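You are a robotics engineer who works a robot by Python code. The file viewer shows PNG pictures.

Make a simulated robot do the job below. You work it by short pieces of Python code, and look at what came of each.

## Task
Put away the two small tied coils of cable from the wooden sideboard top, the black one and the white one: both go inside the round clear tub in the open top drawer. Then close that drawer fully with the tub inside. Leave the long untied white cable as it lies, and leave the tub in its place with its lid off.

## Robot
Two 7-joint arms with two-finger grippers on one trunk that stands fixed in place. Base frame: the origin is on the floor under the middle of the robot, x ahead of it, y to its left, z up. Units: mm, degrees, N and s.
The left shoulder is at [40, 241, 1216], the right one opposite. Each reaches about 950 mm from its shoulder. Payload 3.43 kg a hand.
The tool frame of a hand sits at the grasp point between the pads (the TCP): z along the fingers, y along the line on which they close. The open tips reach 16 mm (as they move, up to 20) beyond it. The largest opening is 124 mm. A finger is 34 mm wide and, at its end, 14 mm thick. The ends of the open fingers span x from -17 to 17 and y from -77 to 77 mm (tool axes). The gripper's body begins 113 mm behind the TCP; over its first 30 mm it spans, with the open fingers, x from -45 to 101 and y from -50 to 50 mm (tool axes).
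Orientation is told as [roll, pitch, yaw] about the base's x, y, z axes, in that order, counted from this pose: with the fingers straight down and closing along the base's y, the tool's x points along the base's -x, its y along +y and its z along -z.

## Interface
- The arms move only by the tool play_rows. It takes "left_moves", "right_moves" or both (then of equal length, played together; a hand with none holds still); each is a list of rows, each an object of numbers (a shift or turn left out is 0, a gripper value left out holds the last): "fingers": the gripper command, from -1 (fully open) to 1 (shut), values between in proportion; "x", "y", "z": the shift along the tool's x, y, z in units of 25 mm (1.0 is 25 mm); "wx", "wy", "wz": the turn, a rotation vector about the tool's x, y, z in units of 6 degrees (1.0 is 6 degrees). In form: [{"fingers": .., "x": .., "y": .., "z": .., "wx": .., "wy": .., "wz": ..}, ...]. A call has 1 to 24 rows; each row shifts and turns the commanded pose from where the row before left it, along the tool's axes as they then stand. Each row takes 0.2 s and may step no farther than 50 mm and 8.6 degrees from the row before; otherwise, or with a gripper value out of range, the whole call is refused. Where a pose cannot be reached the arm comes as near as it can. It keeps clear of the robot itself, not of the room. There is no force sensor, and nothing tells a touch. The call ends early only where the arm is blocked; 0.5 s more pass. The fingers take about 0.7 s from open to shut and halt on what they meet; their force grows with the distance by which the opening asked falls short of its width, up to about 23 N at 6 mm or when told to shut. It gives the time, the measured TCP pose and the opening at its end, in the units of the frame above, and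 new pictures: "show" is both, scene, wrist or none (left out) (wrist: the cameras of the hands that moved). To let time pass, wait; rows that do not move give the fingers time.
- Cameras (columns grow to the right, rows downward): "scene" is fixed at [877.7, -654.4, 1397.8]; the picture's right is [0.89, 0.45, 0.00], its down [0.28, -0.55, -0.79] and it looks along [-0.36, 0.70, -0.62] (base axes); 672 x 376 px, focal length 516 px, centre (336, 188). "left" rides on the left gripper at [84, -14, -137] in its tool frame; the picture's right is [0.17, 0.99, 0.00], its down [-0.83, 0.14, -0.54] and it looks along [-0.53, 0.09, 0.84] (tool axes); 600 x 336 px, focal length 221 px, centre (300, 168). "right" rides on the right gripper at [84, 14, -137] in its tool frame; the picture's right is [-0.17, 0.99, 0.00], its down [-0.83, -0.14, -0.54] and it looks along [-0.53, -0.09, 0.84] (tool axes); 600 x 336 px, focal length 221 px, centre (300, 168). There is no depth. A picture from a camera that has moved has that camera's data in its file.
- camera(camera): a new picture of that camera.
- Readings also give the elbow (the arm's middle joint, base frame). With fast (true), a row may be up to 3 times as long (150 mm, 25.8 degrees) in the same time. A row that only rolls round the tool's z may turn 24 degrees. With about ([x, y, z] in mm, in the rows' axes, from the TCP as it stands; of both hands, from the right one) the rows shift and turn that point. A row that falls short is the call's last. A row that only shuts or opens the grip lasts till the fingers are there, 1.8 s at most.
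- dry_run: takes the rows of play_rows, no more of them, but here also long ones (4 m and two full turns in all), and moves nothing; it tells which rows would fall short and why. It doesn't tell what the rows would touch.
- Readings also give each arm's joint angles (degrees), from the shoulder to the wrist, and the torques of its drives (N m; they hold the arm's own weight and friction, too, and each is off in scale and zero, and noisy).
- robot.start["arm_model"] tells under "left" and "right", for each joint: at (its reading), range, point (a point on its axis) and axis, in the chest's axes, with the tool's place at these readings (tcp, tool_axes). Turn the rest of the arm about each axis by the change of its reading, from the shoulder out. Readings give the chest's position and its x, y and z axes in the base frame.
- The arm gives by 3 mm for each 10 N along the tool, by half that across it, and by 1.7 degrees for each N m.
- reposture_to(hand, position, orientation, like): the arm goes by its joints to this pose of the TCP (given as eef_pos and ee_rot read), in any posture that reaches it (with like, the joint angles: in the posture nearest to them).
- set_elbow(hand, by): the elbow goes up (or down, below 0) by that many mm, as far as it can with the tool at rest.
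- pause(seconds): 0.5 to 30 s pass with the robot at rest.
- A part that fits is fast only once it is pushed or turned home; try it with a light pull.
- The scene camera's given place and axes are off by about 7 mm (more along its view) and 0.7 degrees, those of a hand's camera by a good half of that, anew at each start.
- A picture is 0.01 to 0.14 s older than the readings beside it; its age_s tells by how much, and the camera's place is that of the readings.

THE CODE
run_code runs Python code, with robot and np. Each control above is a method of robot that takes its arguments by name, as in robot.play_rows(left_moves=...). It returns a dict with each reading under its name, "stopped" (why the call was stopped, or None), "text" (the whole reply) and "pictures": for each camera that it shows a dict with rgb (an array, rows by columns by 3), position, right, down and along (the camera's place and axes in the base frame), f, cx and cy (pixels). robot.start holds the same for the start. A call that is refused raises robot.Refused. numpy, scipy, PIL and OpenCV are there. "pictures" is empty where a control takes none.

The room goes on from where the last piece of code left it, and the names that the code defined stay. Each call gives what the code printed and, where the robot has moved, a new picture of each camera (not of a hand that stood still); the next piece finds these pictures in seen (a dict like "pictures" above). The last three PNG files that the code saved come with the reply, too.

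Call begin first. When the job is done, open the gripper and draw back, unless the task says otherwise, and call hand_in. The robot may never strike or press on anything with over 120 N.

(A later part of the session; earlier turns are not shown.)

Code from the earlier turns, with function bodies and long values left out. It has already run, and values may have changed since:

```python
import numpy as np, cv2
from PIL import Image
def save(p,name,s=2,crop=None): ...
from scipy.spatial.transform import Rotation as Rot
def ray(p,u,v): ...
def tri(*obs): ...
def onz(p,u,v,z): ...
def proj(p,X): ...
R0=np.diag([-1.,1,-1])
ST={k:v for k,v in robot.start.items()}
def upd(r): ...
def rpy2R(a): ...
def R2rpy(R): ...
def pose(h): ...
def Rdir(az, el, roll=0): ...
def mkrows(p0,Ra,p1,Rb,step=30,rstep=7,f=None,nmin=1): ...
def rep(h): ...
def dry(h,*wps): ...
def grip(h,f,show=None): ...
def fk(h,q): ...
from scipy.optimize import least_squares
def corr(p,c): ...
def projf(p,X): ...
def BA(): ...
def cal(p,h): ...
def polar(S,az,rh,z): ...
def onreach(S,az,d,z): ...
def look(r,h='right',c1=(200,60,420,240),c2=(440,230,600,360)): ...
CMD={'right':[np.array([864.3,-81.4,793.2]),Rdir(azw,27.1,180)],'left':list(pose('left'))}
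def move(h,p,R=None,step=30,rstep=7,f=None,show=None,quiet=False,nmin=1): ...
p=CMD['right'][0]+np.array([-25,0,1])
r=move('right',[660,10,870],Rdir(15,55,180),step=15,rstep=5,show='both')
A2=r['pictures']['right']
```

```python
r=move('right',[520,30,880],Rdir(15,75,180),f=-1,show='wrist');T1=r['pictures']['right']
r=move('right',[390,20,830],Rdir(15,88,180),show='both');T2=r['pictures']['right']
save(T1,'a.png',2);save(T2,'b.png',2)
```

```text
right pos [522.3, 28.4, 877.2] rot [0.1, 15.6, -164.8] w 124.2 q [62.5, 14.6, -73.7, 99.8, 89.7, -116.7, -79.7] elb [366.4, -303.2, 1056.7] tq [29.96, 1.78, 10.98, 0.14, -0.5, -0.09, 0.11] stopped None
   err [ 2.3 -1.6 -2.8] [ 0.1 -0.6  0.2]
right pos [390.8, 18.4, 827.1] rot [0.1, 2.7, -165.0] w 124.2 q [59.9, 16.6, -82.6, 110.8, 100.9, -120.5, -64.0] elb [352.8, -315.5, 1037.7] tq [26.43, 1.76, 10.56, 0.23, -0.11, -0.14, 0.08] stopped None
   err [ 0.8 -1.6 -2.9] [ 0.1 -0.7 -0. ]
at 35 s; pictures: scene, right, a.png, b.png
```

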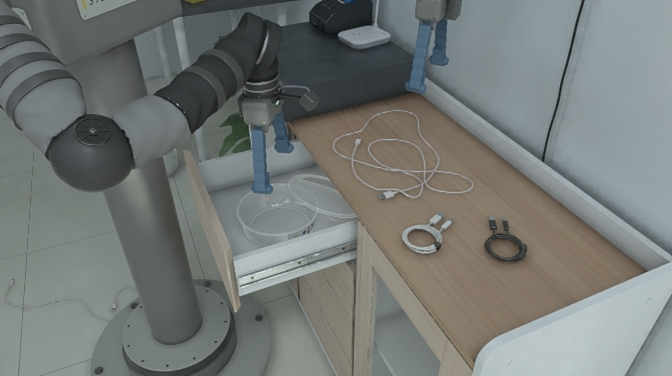

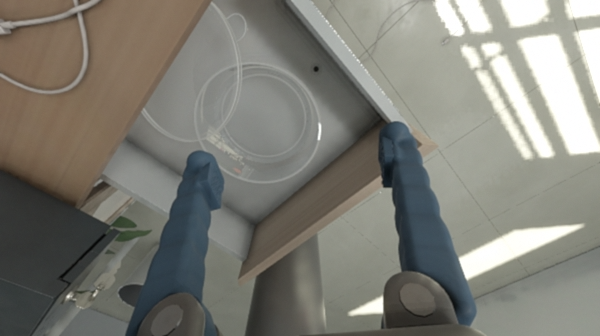

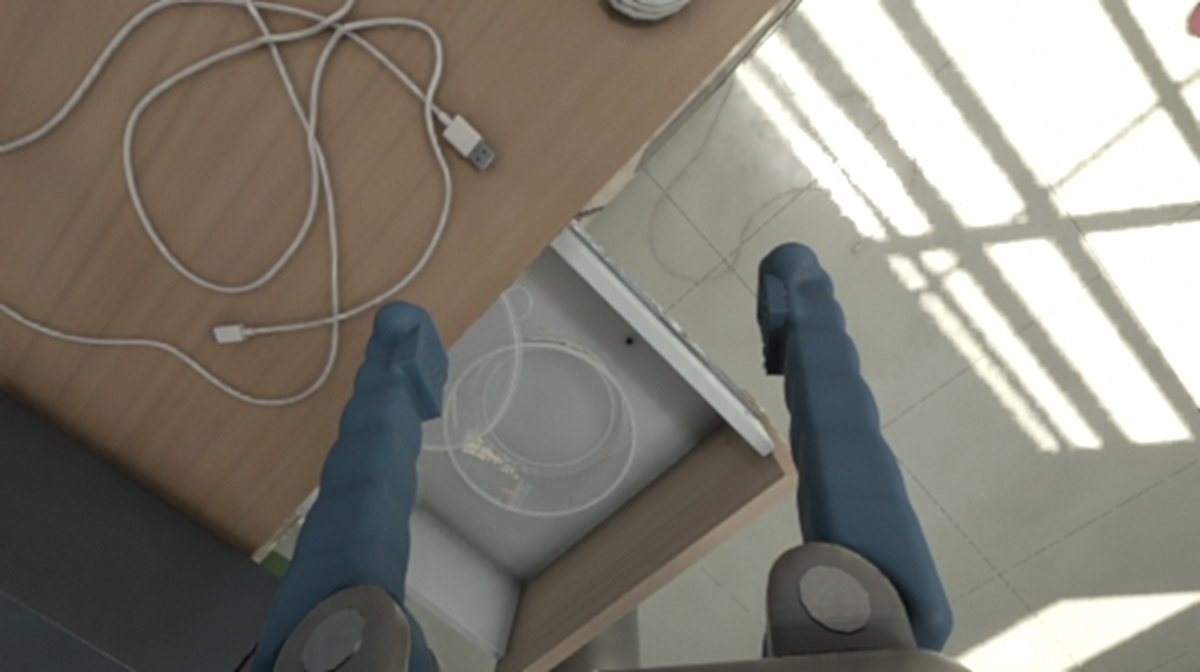

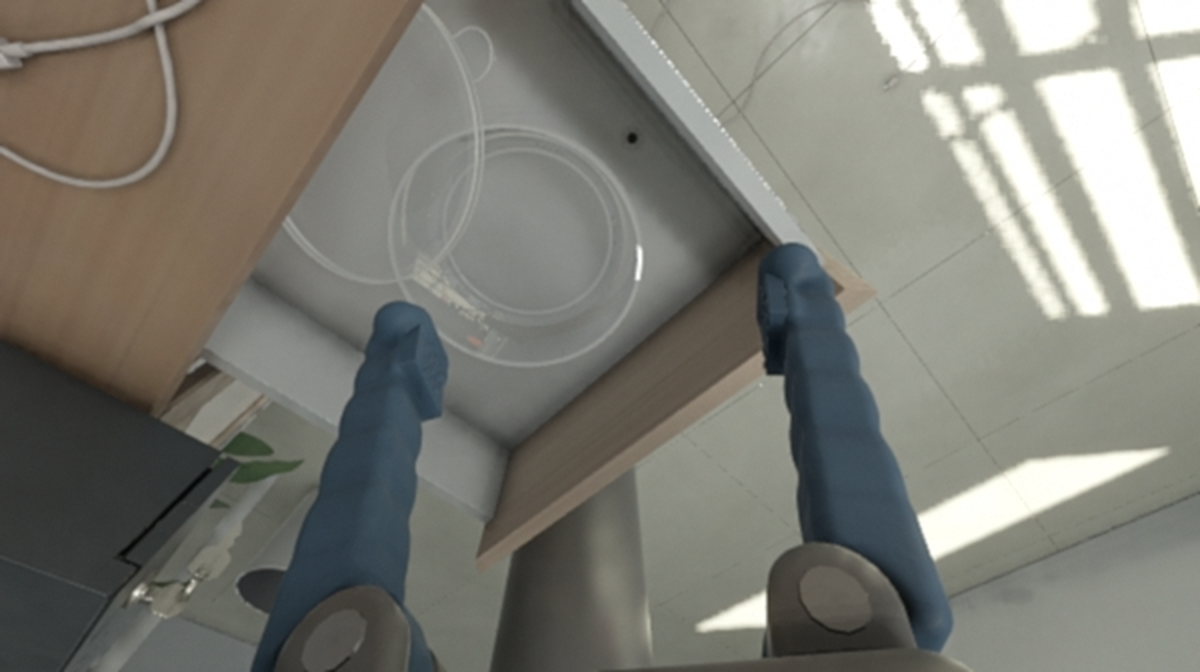

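```python
def zoom(p,name,crop,s,gain=1,pts=None,grid=True):
    x0,y0,x1,y1=crop
    im=cv2.resize(p['rgb'][y0:y1,x0:x1].astype(np.uint8),None,fx=s,fy=s,interpolation=cv2.INTER_CUBIC).astype(float)
    if gain!=1:
        m=np.median(im);im=(im-m)*gain+120
    im=np.ascontiguousarray(np.clip(im,0,255).astype(np.uint8))
    if pts is not None:
        for P,col in pts:
            for u,v in P: cv2.circle(im,(int(round((u-x0)*s)),int(round((v-y0)*s))),2,col,-1)
    Image.fromarray(im).save(name)
zoom(T2,'a.png',(130,0,340,200),5,2.5)
zoom(T1,'b.png',(190,130,340,270),7,2.5)
zoom(r['pictures']['scene'],'c.png',(225,165,365,260),8,2.5)
SC2=r['pictures']['scene']
```

```text
at 35 s; pictures: a.png, b.png, c.png
```

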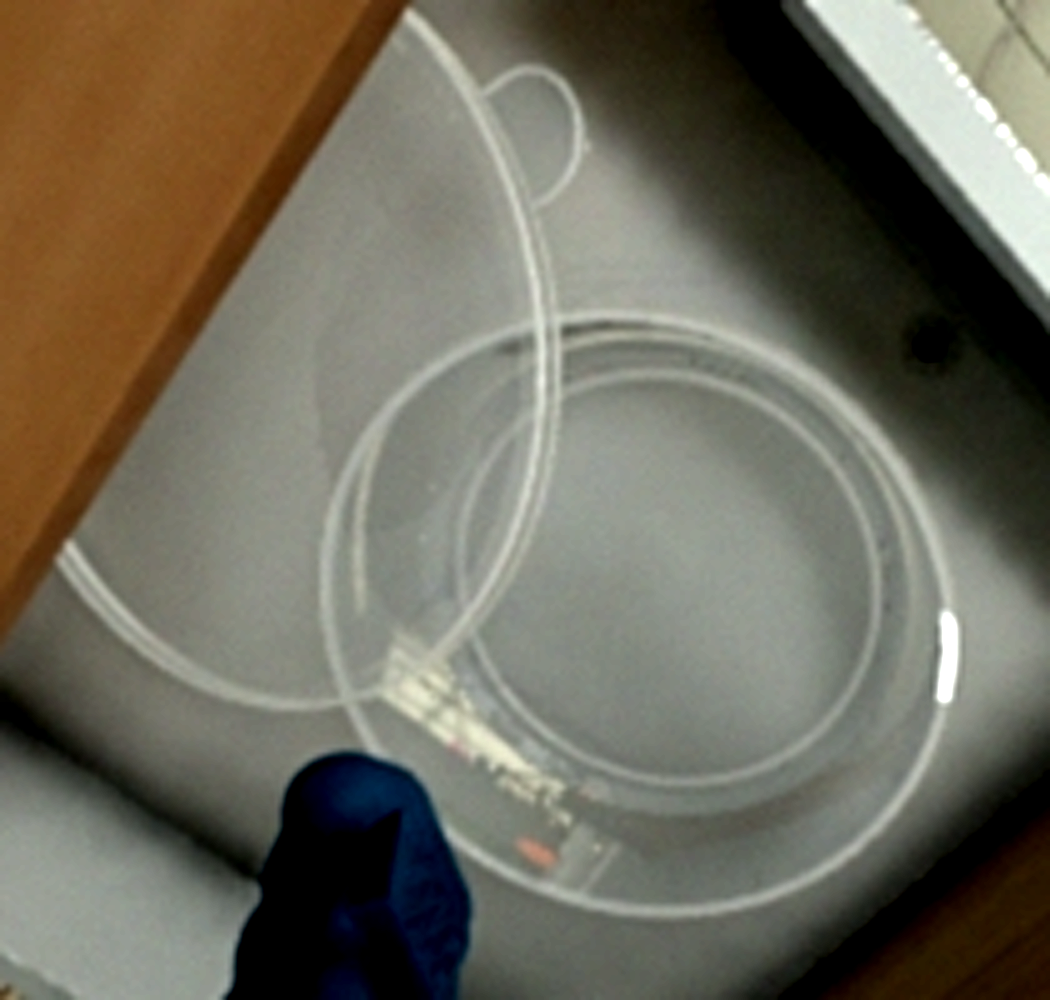

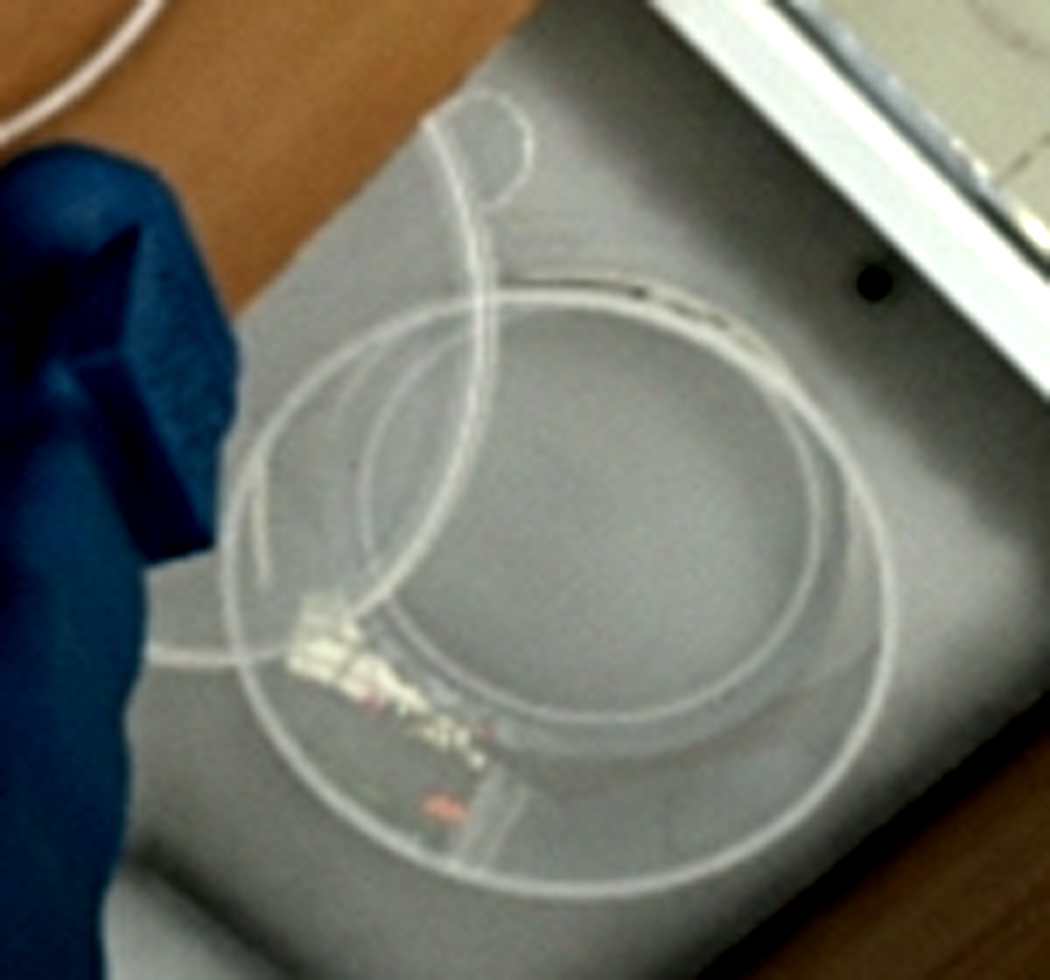

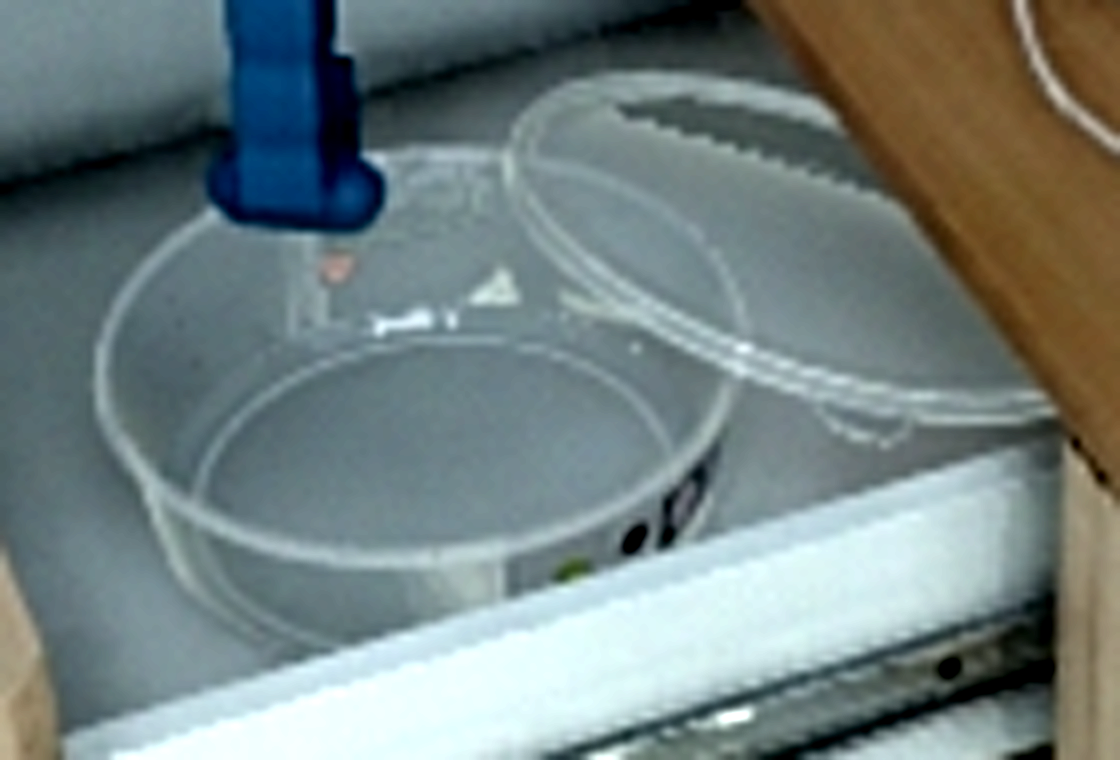

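```python
def un(pts,x0,y0,s): return [(x0+a/s,y0+b/s) for a,b in pts]
t1,t2,s2=cal(T1,'right'),cal(T2,'right'),cal(SC2,'scene')
rim=[(t2,un([(620,316),(800,365),(910,480),(950,650),(900,800),(780,895),(670,912),(520,880),(350,710),(326,580),(370,430),(480,342)],130,0,5)),
     (t1,un([(540,297),(700,335),(850,470),(892,620),(830,780),(700,870),(590,892),(430,860),(280,745),(228,570),(280,415),(400,322)],190,130,7)),
     (s2,un([(100,380),(150,265),(450,152),(620,190),(720,275),(740,360),(660,475),(530,540),(380,560),(200,515)],225,165,8))]
flo=[(t2,un([(650,374),(800,425),(878,580),(820,725),(690,783),(530,725),(462,570)],130,0,5)),
     (t1,un([(815,520),(750,660),(600,720),(440,665),(365,500),(410,385)],190,130,7)),
     (s2,un([(200,490),(270,390),(440,340),(600,375),(665,440),(270,615)],225,165,8))]
lid=[(t2,un([(410,15),(480,110),(530,230),(546,370),(520,530),(440,650),(300,706),(180,670),(70,555)],130,0,5)),
     (t1,un([(432,125),(472,220),(486,340),(455,480),(370,605),(240,660),(160,655)],190,130,7)),
     (s2,un([(820,105),(660,78),(560,100),(512,160),(550,250),(640,315),(760,368),(900,405),(1040,408)],225,165,8))]
def fitc(obs,x0,tilt=False):
    def circ(x):
        t=np.linspace(0,2*np.pi,1440);P=np.stack([np.cos(t),np.sin(t),0*t],1)*x[3]
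        if tilt:P=Rot.from_rotvec([x[4],x[5],0]).apply(P)
        return P+x[:3]
    def res(x):
        P=circ(x);o=[]
        for p,pts in obs:
            d=P-p['position'];z=d@p['along'];uv=np.stack([p['cx']+p['f']*(d@p['right'])/z,p['cy']+p['f']*(d@p['down'])/z],1)
            for q in pts:
                i=np.argmin(((uv-q)**2).sum(1));j=(i+1)%1439;tg=uv[j]-uv[i%1439];tg/=np.linalg.norm(tg)
                o.append((q[0]-uv[i,0])*tg[1]-(q[1]-uv[i,1])*tg[0])
        return np.array(o)
    s=least_squares(res,x0,diff_step=1e-4);print(s.x.round(2),'rms',np.sqrt(np.mean(s.fun**2)).round(2));return s.x,circ(s.x)
RIM,Prim=fitc(rim,[385,45,670,85]);FLO,Pflo=fitc(flo,[385,45,610,65]);LID,Plid=fitc(lid,[440,150,650,88,-0.3,0.1],True)
print('lid z range',Plid[:,2].min(),Plid[:,2].max(),Plid[np.argmax(Plid[:,2])]);d=np.linalg.norm(Plid[:,:2]-RIM[:2],axis=1);print(d.min(),Plid[np.argmin(d)])
print('dot',tri((t2,316,69),(t1,315,170.5)))
print('front corner R',tri((t2,438,145.5),(t1,398.5,241)),'front corner L',tri((t2,239,285),(s2,183.3,150.3)))
print('floor corner',tri((t2,256,224),(t1,261.5,291.5)))
```

```text
[351.69  73.62 665.33  89.67] rms 0.63
[352.21  73.18 611.41  68.59] rms 0.64
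[ 4.1822e+02  1.8490e+02  6.4679e+02  9.5040e+01 -3.5000e-01  2.0000e-01] rms 0.69
lid z range 609.7974855575033 683.7836137567344 [374.99800944 108.7688638  683.78361376]
42.10667872225171 [373.20398532 109.81117286 683.77425772]
dot (array([438.2,  -1.5, 617.5]), [0.8, 0.8])
front corner R (array([ 393.5, -124. ,  760.5]), [0.7, 0.7]) front corner L (array([ 78.3,  95.2, 726.4]), [0.7, 0.7])
floor corner (array([146.9,  80.4, 642.3]), [0.3, 0.3])
at 35 s; pictures: none, as the robot has not moved
```

```python
def Rv(xaz,tilt=0,taz=0):
    # fingers down, tool x (camera side) toward azimuth xaz; fingers lean by tilt toward azimuth taz
    Rb=Rot.from_euler('z',xaz-180,degrees=True).as_matrix()@R0
    ax=np.array([np.sin(np.radians(taz)),-np.cos(np.radians(taz)),0])
    return Rot.from_rotvec(ax*np.radians(tilt)).as_matrix()@Rb
print(Rv(258,5,50).round(2))
dry('right',([520,10,860],Rv(320,5,50)),([655,25,830],Rv(258,7,40)),([667,31,800],Rv(258,6,45)),([667,31,768],Rv(258,5,50)))
r=move('right',[520,10,860],Rv(320,5,50))
r=move('right',[655,25,830],Rv(258,7,40),show='both')
G1=r['pictures']['right'];zoom(G1,'a.png',(150,60,450,280),4)
```

```text
[[-0.21 -0.98  0.06]
 [-0.98  0.21  0.07]
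 [-0.08 -0.04 -1.  ]]
every row is in reach
right pos [520.7, 10.1, 858.3] rot [-5.4, 0.0, 140.1] w 124.2 q [65.1, 15.8, -75.3, 91.4, 101.2, -112.9, -32.3] elb [374.1, -310.7, 1071.0] tq [31.39, 2.54, 11.61, 0.29, -0.23, 0.2, 0.05] stopped None
   err [ 0.7  0.1 -1.7] [ 0.3 -0.3  0.1]
right pos [656.7, 24.5, 828.1] rot [-4.4, -5.7, 78.4] w 124.2 q [68.4, 1.1, -71.8, 51.1, 91.9, -98.9, -1.2] elb [385.5, -218.5, 1089.9] tq [35.83, 1.66, 8.75, -0.01, -0.14, 0.19, 0.12] stopped None
   err [ 1.7 -0.5 -1.9] [ 0.2 -0.1  0.2]
at 39 s; pictures: scene, right, a.png
```

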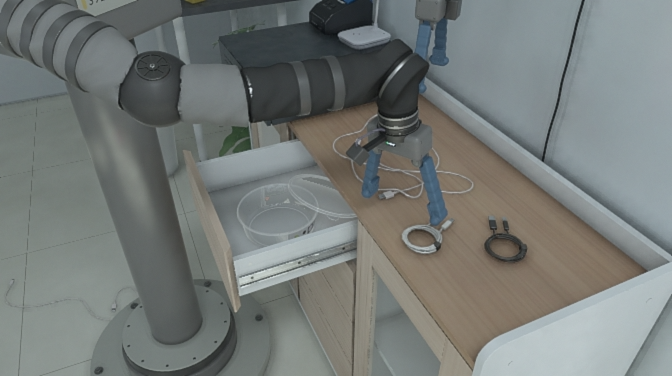

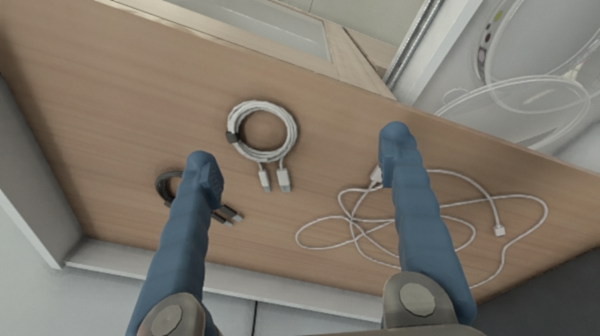

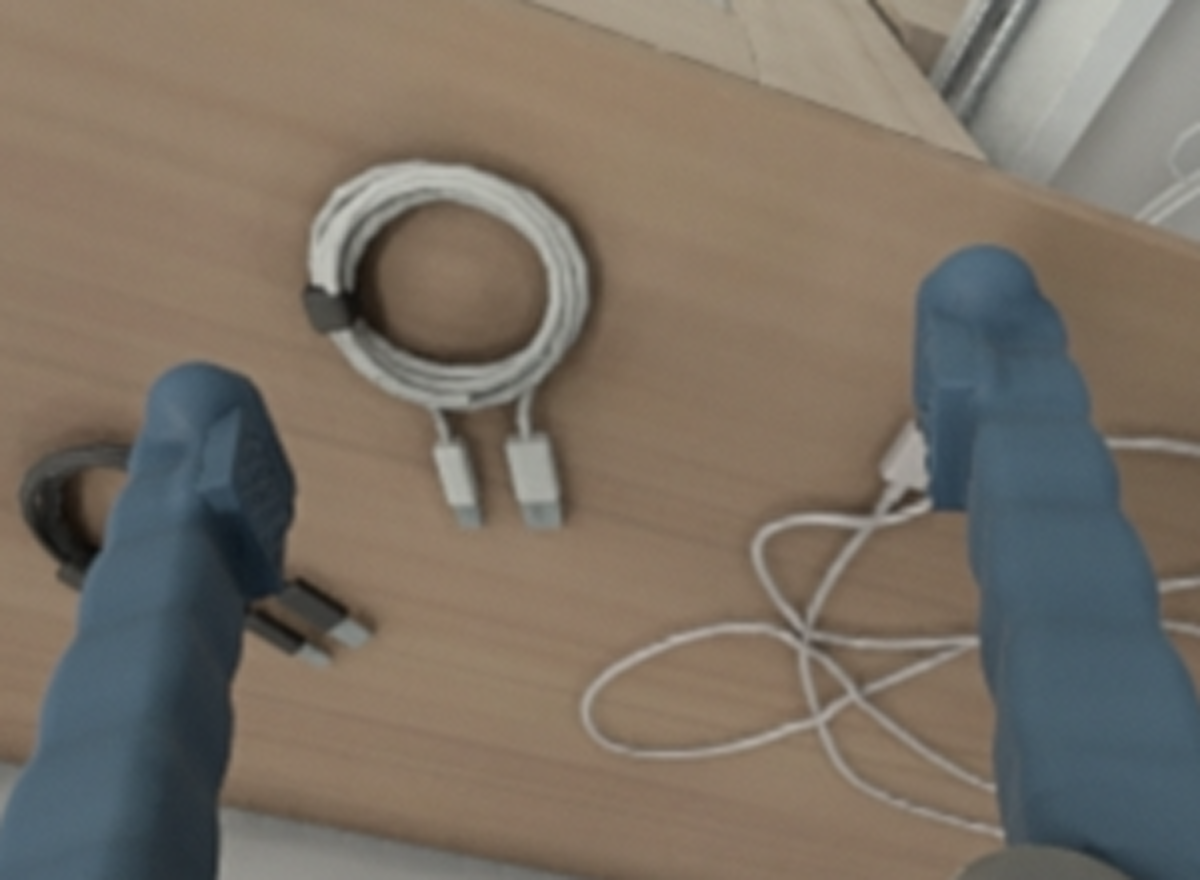

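```python
g1=cal(G1,'right')
def circ2(p,pts,z):
    P=np.array([onz(p,u,v,z)[:2] for u,v in pts]);A=np.c_[2*P,np.ones(len(P))];s=np.linalg.lstsq(A,(P**2).sum(1),rcond=None)[0]
    return s[:2].round(1),np.sqrt(s[2]+s[0]**2+s[1]**2).round(1)
outer=un([(430,161),(530,190),(589,290),(550,372),(460,410),(370,380),(310,260),(345,187)],150,60,4)
inner=un([(450,202),(520,230),(548,290),(520,350),(460,365),(390,342),(358,280),(390,220)],150,60,4)
for z in (753,756,759):
    print(z,circ2(g1,outer,z),circ2(g1,inner,z),[onz(g1,*q,z) for q in un([(545,528),(470,527),(330,310)],150,60,4)])
print(tri((g1,150+545/4,60+528/4),(s2,380+370/6,170+257/6),(cal(A2,'right'),233,124)))
print(tri((g1,150+330/4,60+310/4),(s2,380+343/6,170+450/6),(cal(A2,'right'),308,114.5)))
```

```text
753 (array([702.5,  27.2]), np.float64(37.3)) (array([700.1,  26. ]), np.float64(25.0)) [array([711.9, 114.8, 753. ]), array([735.2, 106.9, 753. ]), array([735. ,  20.4, 753. ])]
756 (array([701.1,  25.8]), np.float64(36.7)) (array([698.8,  24.7]), np.float64(24.6)) [array([710.4, 112.2, 756. ]), array([733.4, 104.3, 756. ]), array([733.1,  19.1, 756. ])]
759 (array([699.8,  24.5]), np.float64(36.2)) (array([697.5,  23.3]), np.float64(24.2)) [array([708.9, 109.5, 759. ]), array([731.6, 101.8, 759. ]), array([731.3,  17.9, 759. ])]
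(array([709. , 111.3, 756.7]), [1.0, 1.0, 0.8])
(array([730.1,  16.9, 760.5]), [0.4, 0.6, 0.2])
at 39 s; pictures: none, as the robot has not moved
```

```python
fo=lambda w:1-2*w/124
RG=Rv(255,6.5,45)
r=move('right',[670.5,32,815],RG,step=10,f=fo(38),nmin=5)
r=move('right',[670.5,32,788],RG,step=6,show='both')
zoom(r['pictures']['right'],'a.png',(200,80,400,240),5);zoom(r['pictures']['scene'],'b.png',(370,185,480,275),8)
```

```text
right pos [670.3, 31.5, 813.8] rot [-3.3, -5.9, 75.3] w 37.6 q [68.9, -4.0, -71.1, 39.7, 90.3, -95.0, -5.4] elb [383.9, -187.7, 1095.7] tq [36.4, 1.98, 7.27, 0.53, -0.15, 0.2, 0.14] stopped None
   err [-0.2 -0.5 -1.2] [ 0.3 -0.1  0.1]
right pos [670.8, 32.3, 787.2] rot [-3.3, -5.8, 75.4] w 37.6 q [67.5, -6.2, -71.2, 34.2, 87.9, -90.7, -9.9] elb [374.1, -171.7, 1088.5] tq [36.25, 0.95, 6.91, 0.19, -0.2, 0.27, 0.1] stopped None
   err [ 0.3  0.3 -0.8] [ 0.2 -0.1  0.2]
at 42 s; pictures: scene, right, a.png, b.png
```

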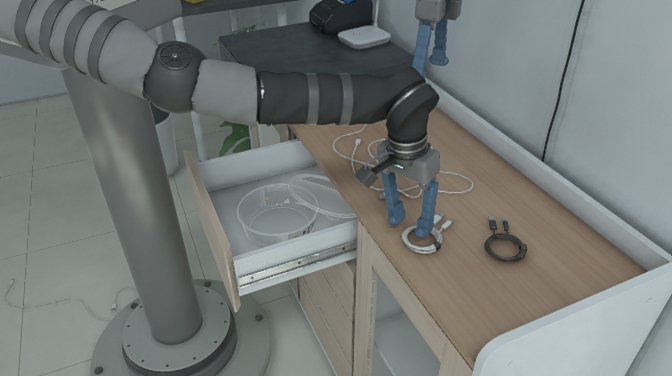

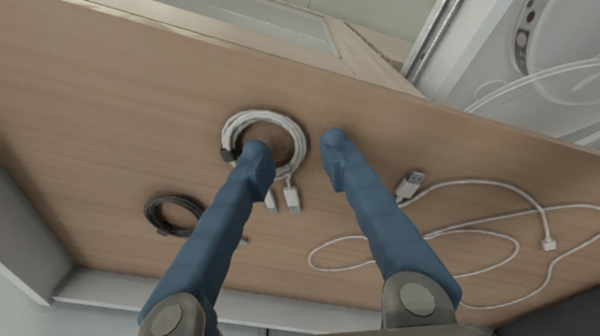

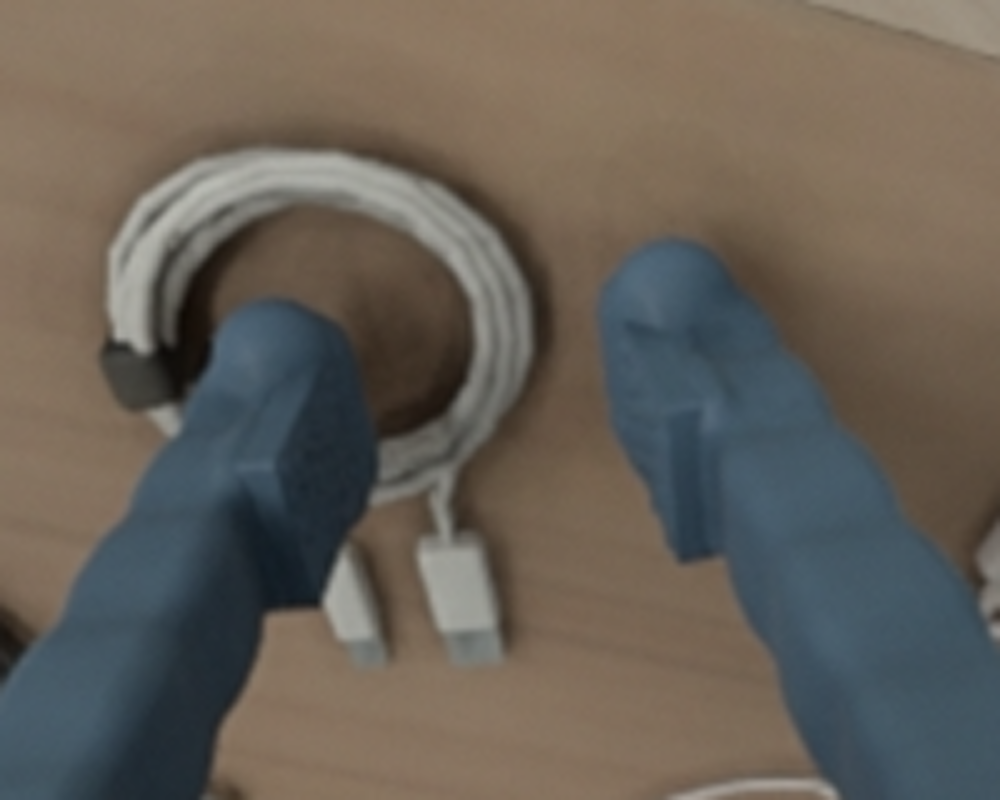

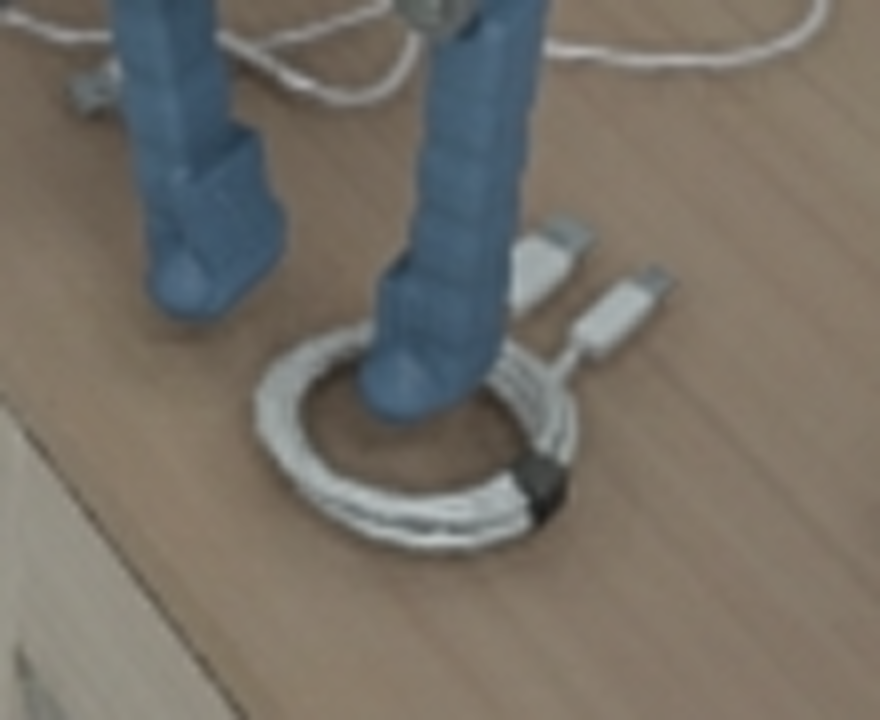

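```python
def descend(h,xy,zs,R=None,dt=2.5):
    base=None
    for z in zs:
        r=move(h,[xy[0],xy[1],z],R,step=3,quiet=True)
        tq=ST[h+'_joint torques'][0];e=ST[h+'_eef_pos'][2]-z
        print(z,ST[h+'_eef_pos'],round(e,1),ST[h+'_joint torques'])
        if base is None:base=tq
        if tq<base-dt:print('touch');break
    return z
z=descend('right',(670.5,32),[778,774,772,770,768.5,767])
r=dict(pictures={'right':robot.camera(camera='right')['pictures']['right'],'scene':robot.camera(camera='scene')['pictures']['scene']})
zoom(r['pictures']['right'],'a.png',(200,80,400,240),5);zoom(r['pictures']['scene'],'b.png',(370,185,480,275),8)
```

```text
778 [671.1, 31.3, 775.9] -2.1 [35.99, 0.79, 6.53, 0.22, -0.16, 0.28, 0.07]
774 [670.5, 31.2, 773.5] -0.5 [36.15, 0.63, 6.36, 0.07, -0.17, 0.26, 0.05]
772 [670.5, 31.7, 771.9] -0.1 [34.73, 0.82, 6.43, 0.27, 0.06, 0.36, 0.04]
770 [670.6, 31.7, 771.8] 1.8 [32.85, 1.15, 5.83, -0.44, -0.21, 0.39, 0.05]
touch
at 45 s; pictures: scene, right, a.png, b.png
```

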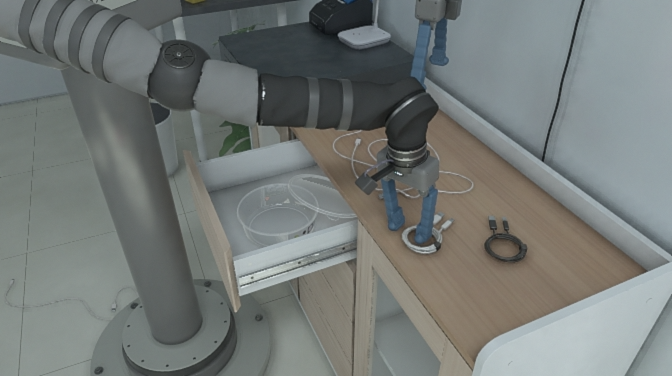

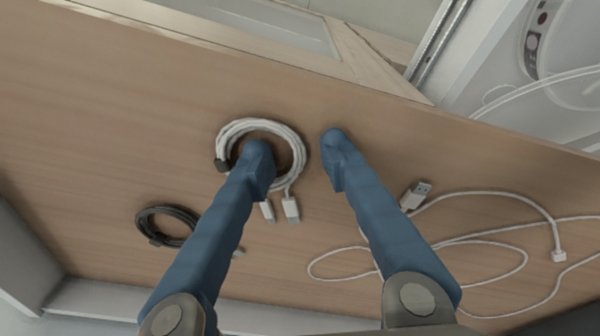

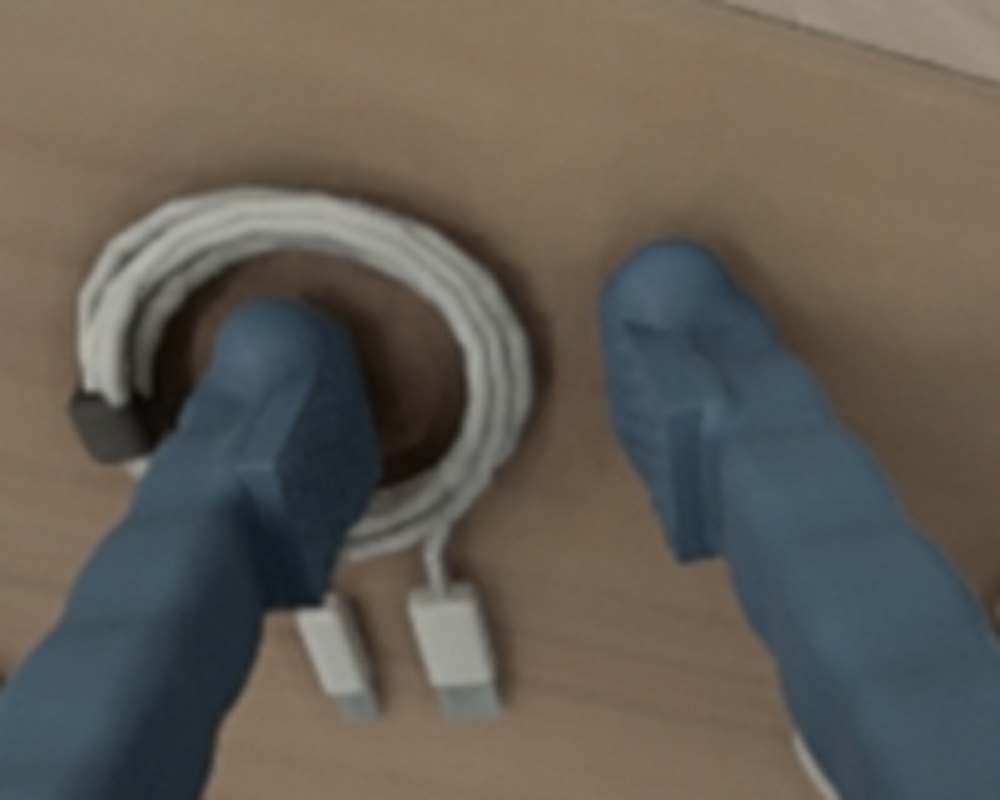

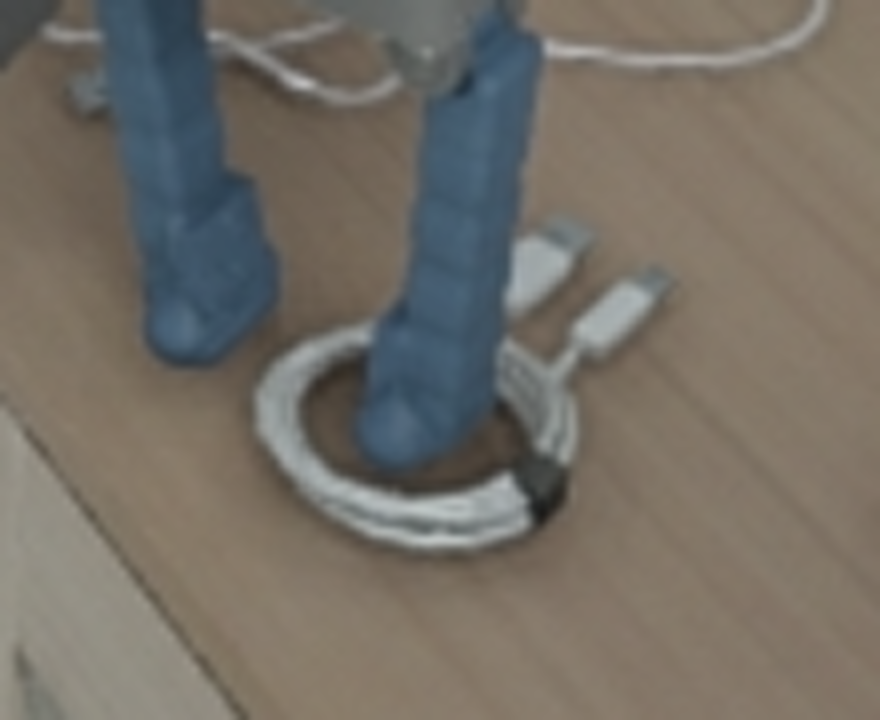

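```python
r=move('right',[670.5,32,771.8],step=3,quiet=True)
r=upd(robot.play_rows(right_moves=[dict(fingers=fo(w)) for w in (30,24,18,12,6,0,0,0)]));rep('right')
r=move('right',[668,31,797],step=4,show='both')
zoom(r['pictures']['right'],'a.png',(200,80,400,240),5);zoom(r['pictures']['scene'],'b.png',(370,185,480,275),8)
```

```text
right pos [671.3, 31.8, 771.4] rot [-3.6, -6.0, 75.5] w 13.8 q [66.6, -7.7, -71.1, 30.6, 86.5, -87.9, -13.0] elb [373.7, -160.1, 1083.6] tq [37.07, 0.66, 6.61, 0.41, -0.05, 0.14, 0.1] stopped None
right pos [668.9, 31.2, 794.8] rot [-3.5, -5.9, 75.4] w 13.8 q [67.4, -4.8, -70.4, 37.6, 88.0, -92.7, -7.8] elb [378.6, -180.9, 1086.2] tq [37.73, 1.1, 7.64, 0.18, -0.02, 0.12, 0.03] stopped None
   err [ 0.9  0.2 -2.2] [ 0.2 -0.3  0.2]
at 51 s; pictures: scene, right, a.png, b.png
```

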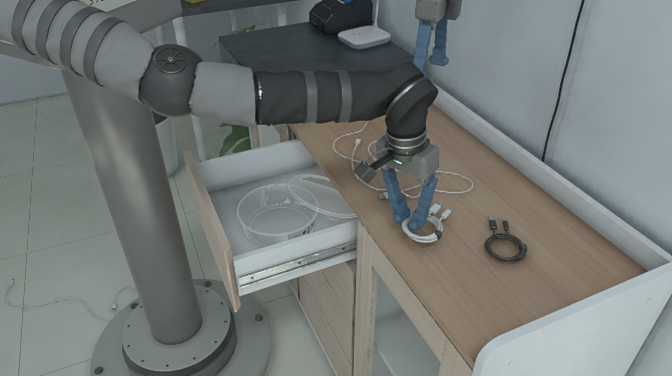

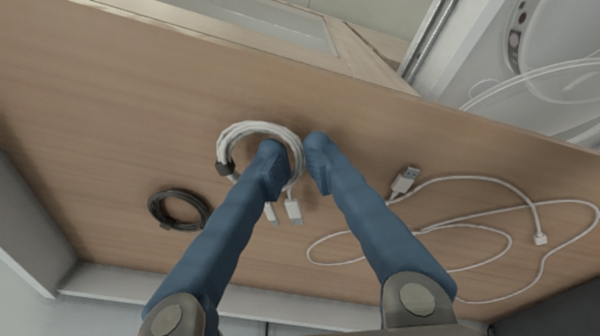

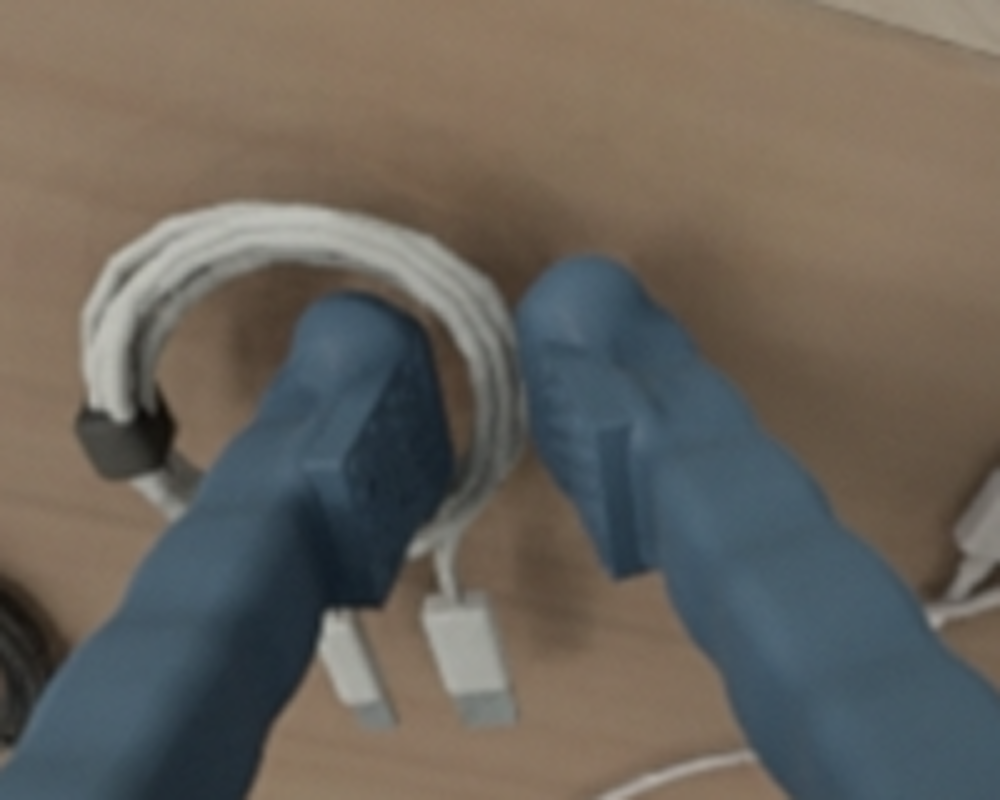

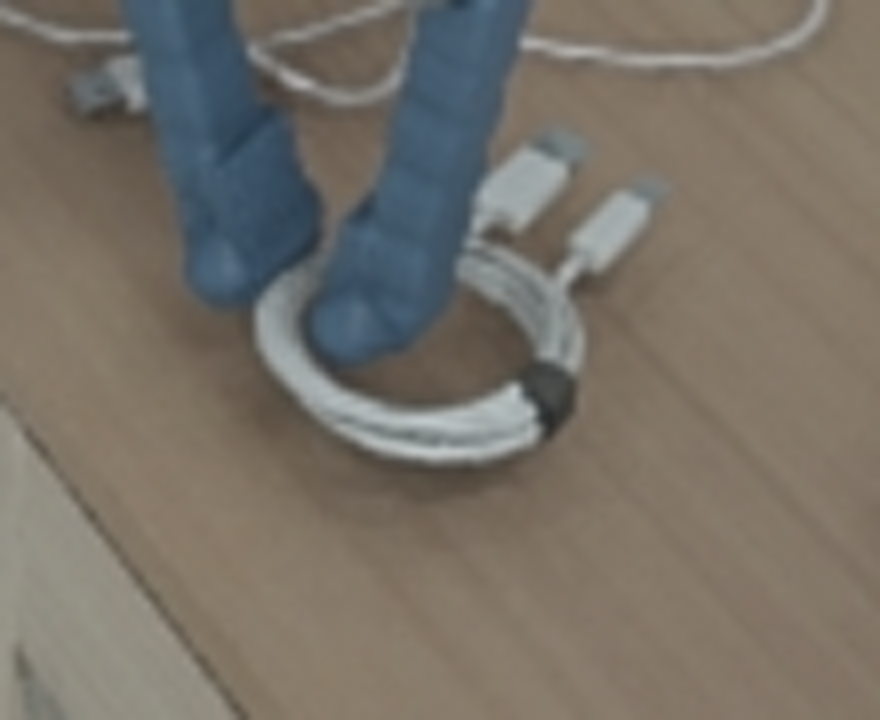

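```python
TC=np.array([352,73.4]);ea=np.array([np.cos(np.radians(150)),np.sin(np.radians(150))]);eb=np.array([.5,.866])
def tubp(a,b,z):return np.r_[TC+a*ea+b*eb,z]
RP=Rv(330,6.5,120)
dry('right',([655,28,830],RG),(tubp(-22,-41,830),RP),(tubp(-22,-41,680),RP),(tubp(-20,-33,632),RP))
r=move('right',[655,28,830],step=10,quiet=True)
r=move('right',tubp(-22,-41,820),RP,step=15,rstep=4)
r=move('right',tubp(-22,-41,735),RP,step=10,show='both')
zoom(r['pictures']['right'],'a.png',(150,40,450,280),4,1.5);zoom(r['pictures']['scene'],'b.png',(215,140,365,270),7,1.5)
```

```text
every row is in reach
right pos [350.6, 24.5, 815.4] rot [-3.2, -5.5, 150.4] w 13.8 q [57.3, 18.9, -82.7, 114.0, 100.6, -113.7, -21.5] elb [342.0, -330.0, 1025.5] tq [25.5, 2.16, 10.49, 0.4, 0.09, 0.12, 0.04] stopped None
   err [ 0.  -2.4 -4.6] [-0.1 -0.1  0.2]
right pos [351.1, 26.5, 731.7] rot [-3.5, -5.3, 150.4] w 13.8 q [47.3, 18.3, -83.2, 106.0, 86.4, -106.7, -32.3] elb [306.8, -325.1, 974.1] tq [22.51, 2.06, 9.73, 1.91, -0.1, 0.3, 0.11] stopped None
   err [ 0.5 -0.4 -3.3] [ 0.  -0.4  0.2]
at 59 s; pictures: scene, right, a.png, b.png
```

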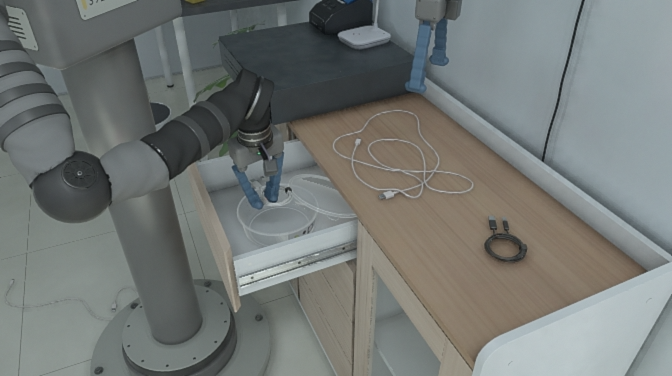

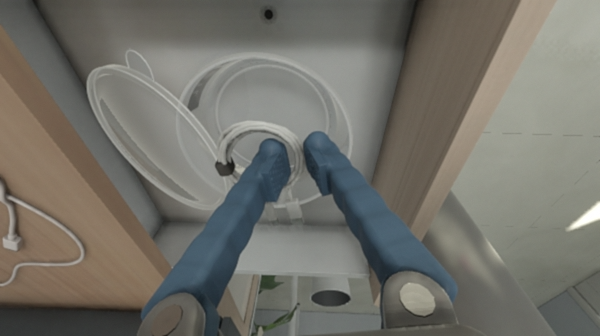

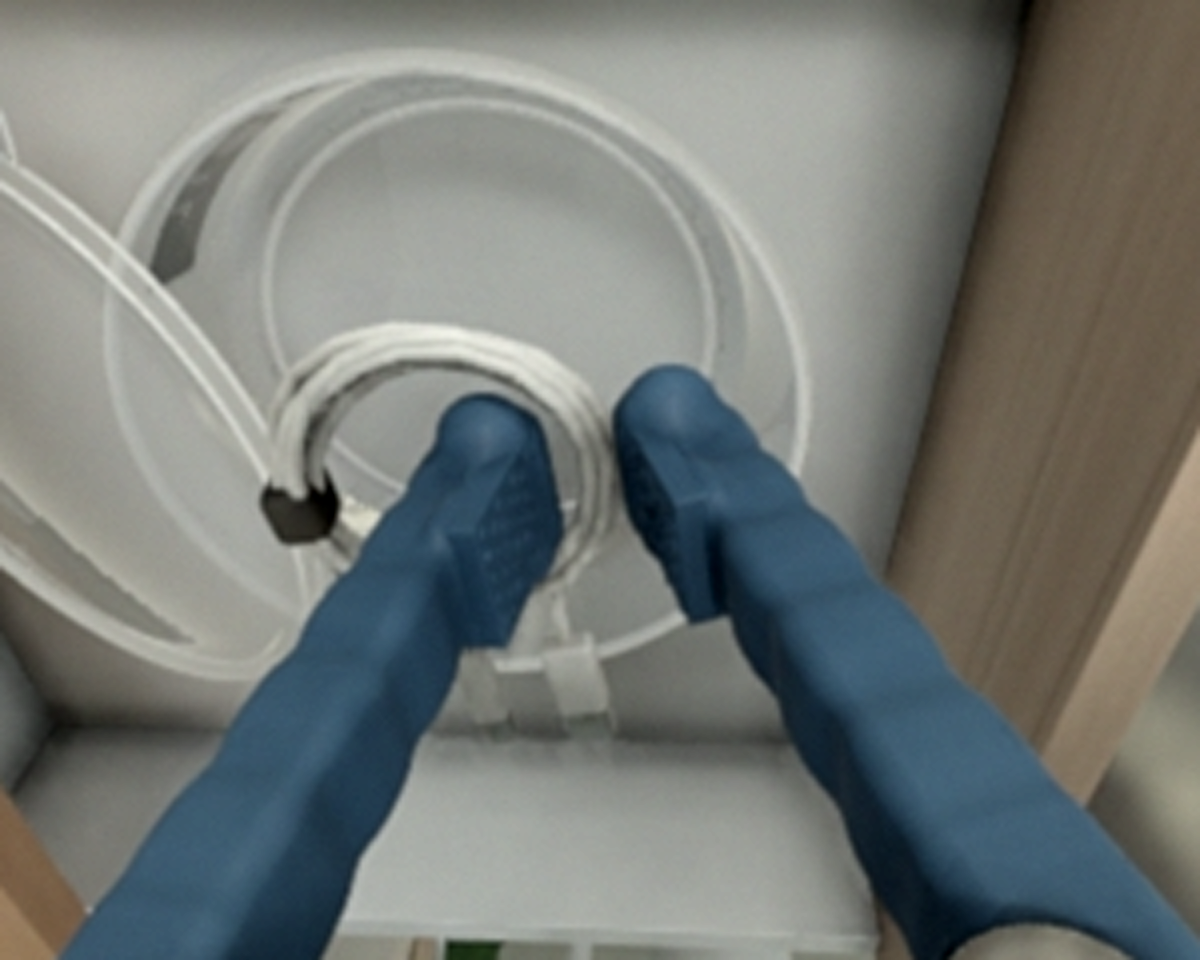

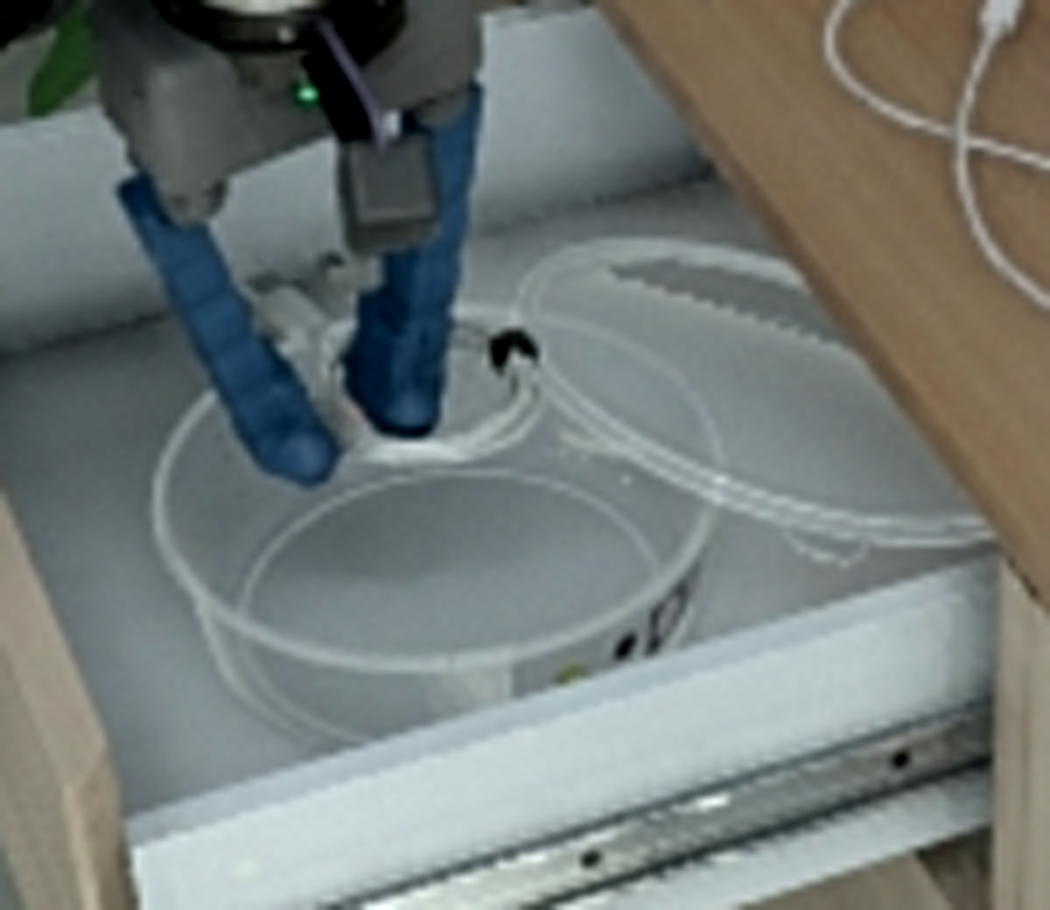

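```python
H1=r['pictures']['right'];h1=cal(H1,'right')
rim.append((h1,un([(430,57),(570,92),(700,185),(780,300),(805,400),(640,635),(520,665),(200,540),(110,350),(135,220),(250,105)],150,40,4)))
flo.append((h1,un([(470,103),(600,140),(685,230),(712,330),(268,290),(300,190),(380,123)],150,40,4)))
lid.append((h1,un([(0,175),(120,268),(200,365),(265,465),(230,672),(120,640),(0,552)],150,40,4)+[(89,88),(110,66.5),(110,135)]))
RIM,Prim=fitc(rim,RIM);FLO,Pflo=fitc(flo,FLO);LID,Plid=fitc(lid,LID,True)
d=np.linalg.norm(Plid[:,:2]-RIM[:2],axis=1);print(d.min(),Plid[np.argmin(d)])
for z in (611,):
    print([ (np.linalg.norm(onz(h1,u,v,z)[:2]-FLO[:2])).round(1) for u,v in un([(745,300),(225,240),(400,75)],150,40,4)])
p,R=pose('right');zc=p[2]-14.5
for q in un([(590,733),(490,730),(270,510),(400,322),(610,480)],150,40,4):
    P=onz(h1,*q,zc);print(P,((P[:2]-RIM[:2])@ea).round(1),((P[:2]-RIM[:2])@eb).round(1))
zoom(H1,'a.png',(60,20,420,260),3,1.5,pts=[([projf(h1,P) for P in Q[::24]],c) for Q,c in ((Prim,(255,0,0)),(Pflo,(0,255,0)),(Plid,(0,0,255)))])
```

```text
[352.24  73.85 665.8   89.21] rms 0.73
[352.15  73.28 611.5   68.45] rms 0.57
[ 4.1960e+02  1.8373e+02  6.5090e+02  9.4200e+01 -3.4000e-01  1.9000e-01] rms 0.81
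41.753333177074985 [374.09147788 109.43190275 686.71840332]
[np.float64(78.5), np.float64(82.3), np.float64(77.3)]
[286.   80.6 717.2] 60.7 -27.3
[302.  100.7 717.2] 56.9 -1.9
[382.2  88.4 717.2] -18.7 27.6
[394.9  35.1 717.2] -56.3 -12.2
[345.3  26.9 717.2] -17.5 -44.1
at 59 s; pictures: a.png
```

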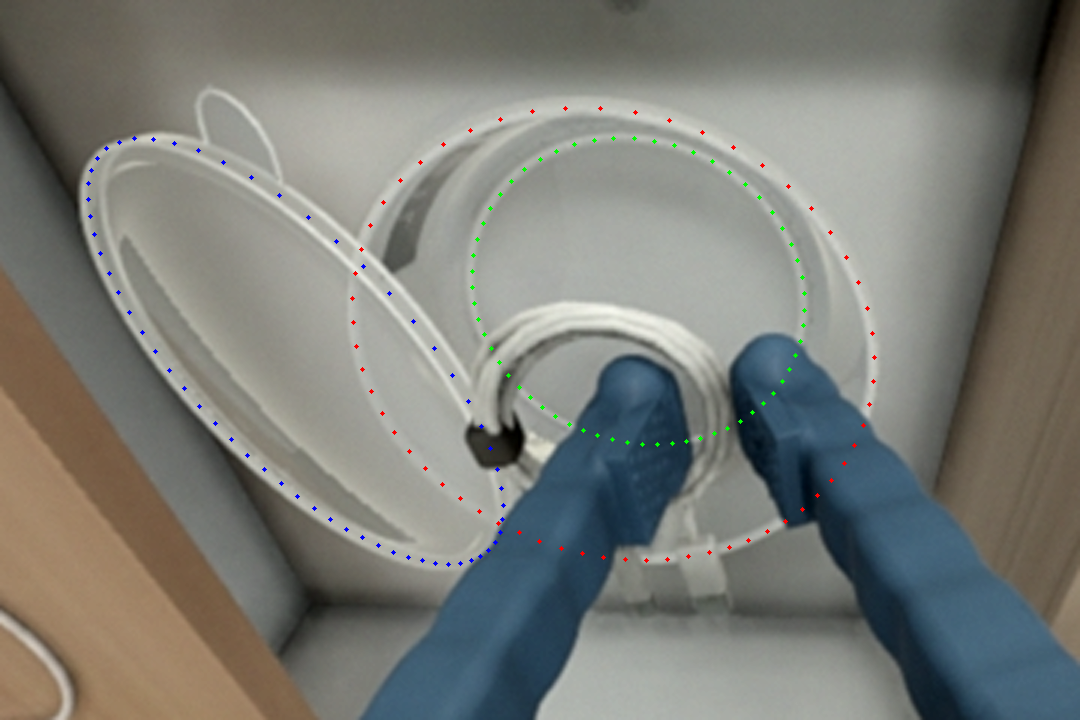

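```python
r=move('right',tubp(-22,-41,675),RP,step=6)
r=move('right',tubp(-22,-35,648),RP,step=4,show='both')
zoom(r['pictures']['right'],'a.png',(100,20,450,280),3,1.5);zoom(r['pictures']['scene'],'b.png',(215,140,365,270),7,1.5)
z=descend('right',tubp(-22,-35,0)[:2],[642,639,637,635,633,631],dt=1.5)
```

```text
right pos [352.0, 27.5, 670.2] rot [-3.5, -5.3, 150.4] w 13.8 q [41.5, 17.0, -83.1, 98.2, 77.8, -99.9, -40.7] elb [278.7, -319.0, 947.5] tq [21.46, 2.01, 9.05, 1.92, -0.05, 0.34, 0.09] stopped None
   err [ 1.4  0.6 -4.8] [ 0.  -0.4  0.2]
right pos [355.9, 31.3, 645.4] rot [-3.5, -5.3, 150.4] w 13.8 q [39.9, 15.5, -83.5, 93.3, 74.6, -96.1, -44.5] elb [274.6, -309.6, 941.2] tq [21.14, 1.04, 9.08, 1.9, -0.08, 0.27, 0.04] stopped None
   err [ 2.3 -0.8 -2.6] [ 0.  -0.4  0.2]
642 [355.5, 31.9, 637.9] -4.1 [21.22, 0.91, 8.59, 2.08, -0.11, 0.29, 0.09]
639 [355.1, 31.1, 634.4] -4.6 [21.11, 0.81, 8.61, 1.93, -0.08, 0.31, 0.05]
637 [355.4, 32.7, 633.3] -3.7 [20.18, 1.4, 8.67, 1.48, -0.04, 0.13, 0.09]
635 [355.4, 32.8, 633.2] -1.8 [19.08, 1.39, 7.95, 0.98, -0.14, 0.28, 0.09]
touch
at 66 s; pictures: scene, right, a.png, b.png
```

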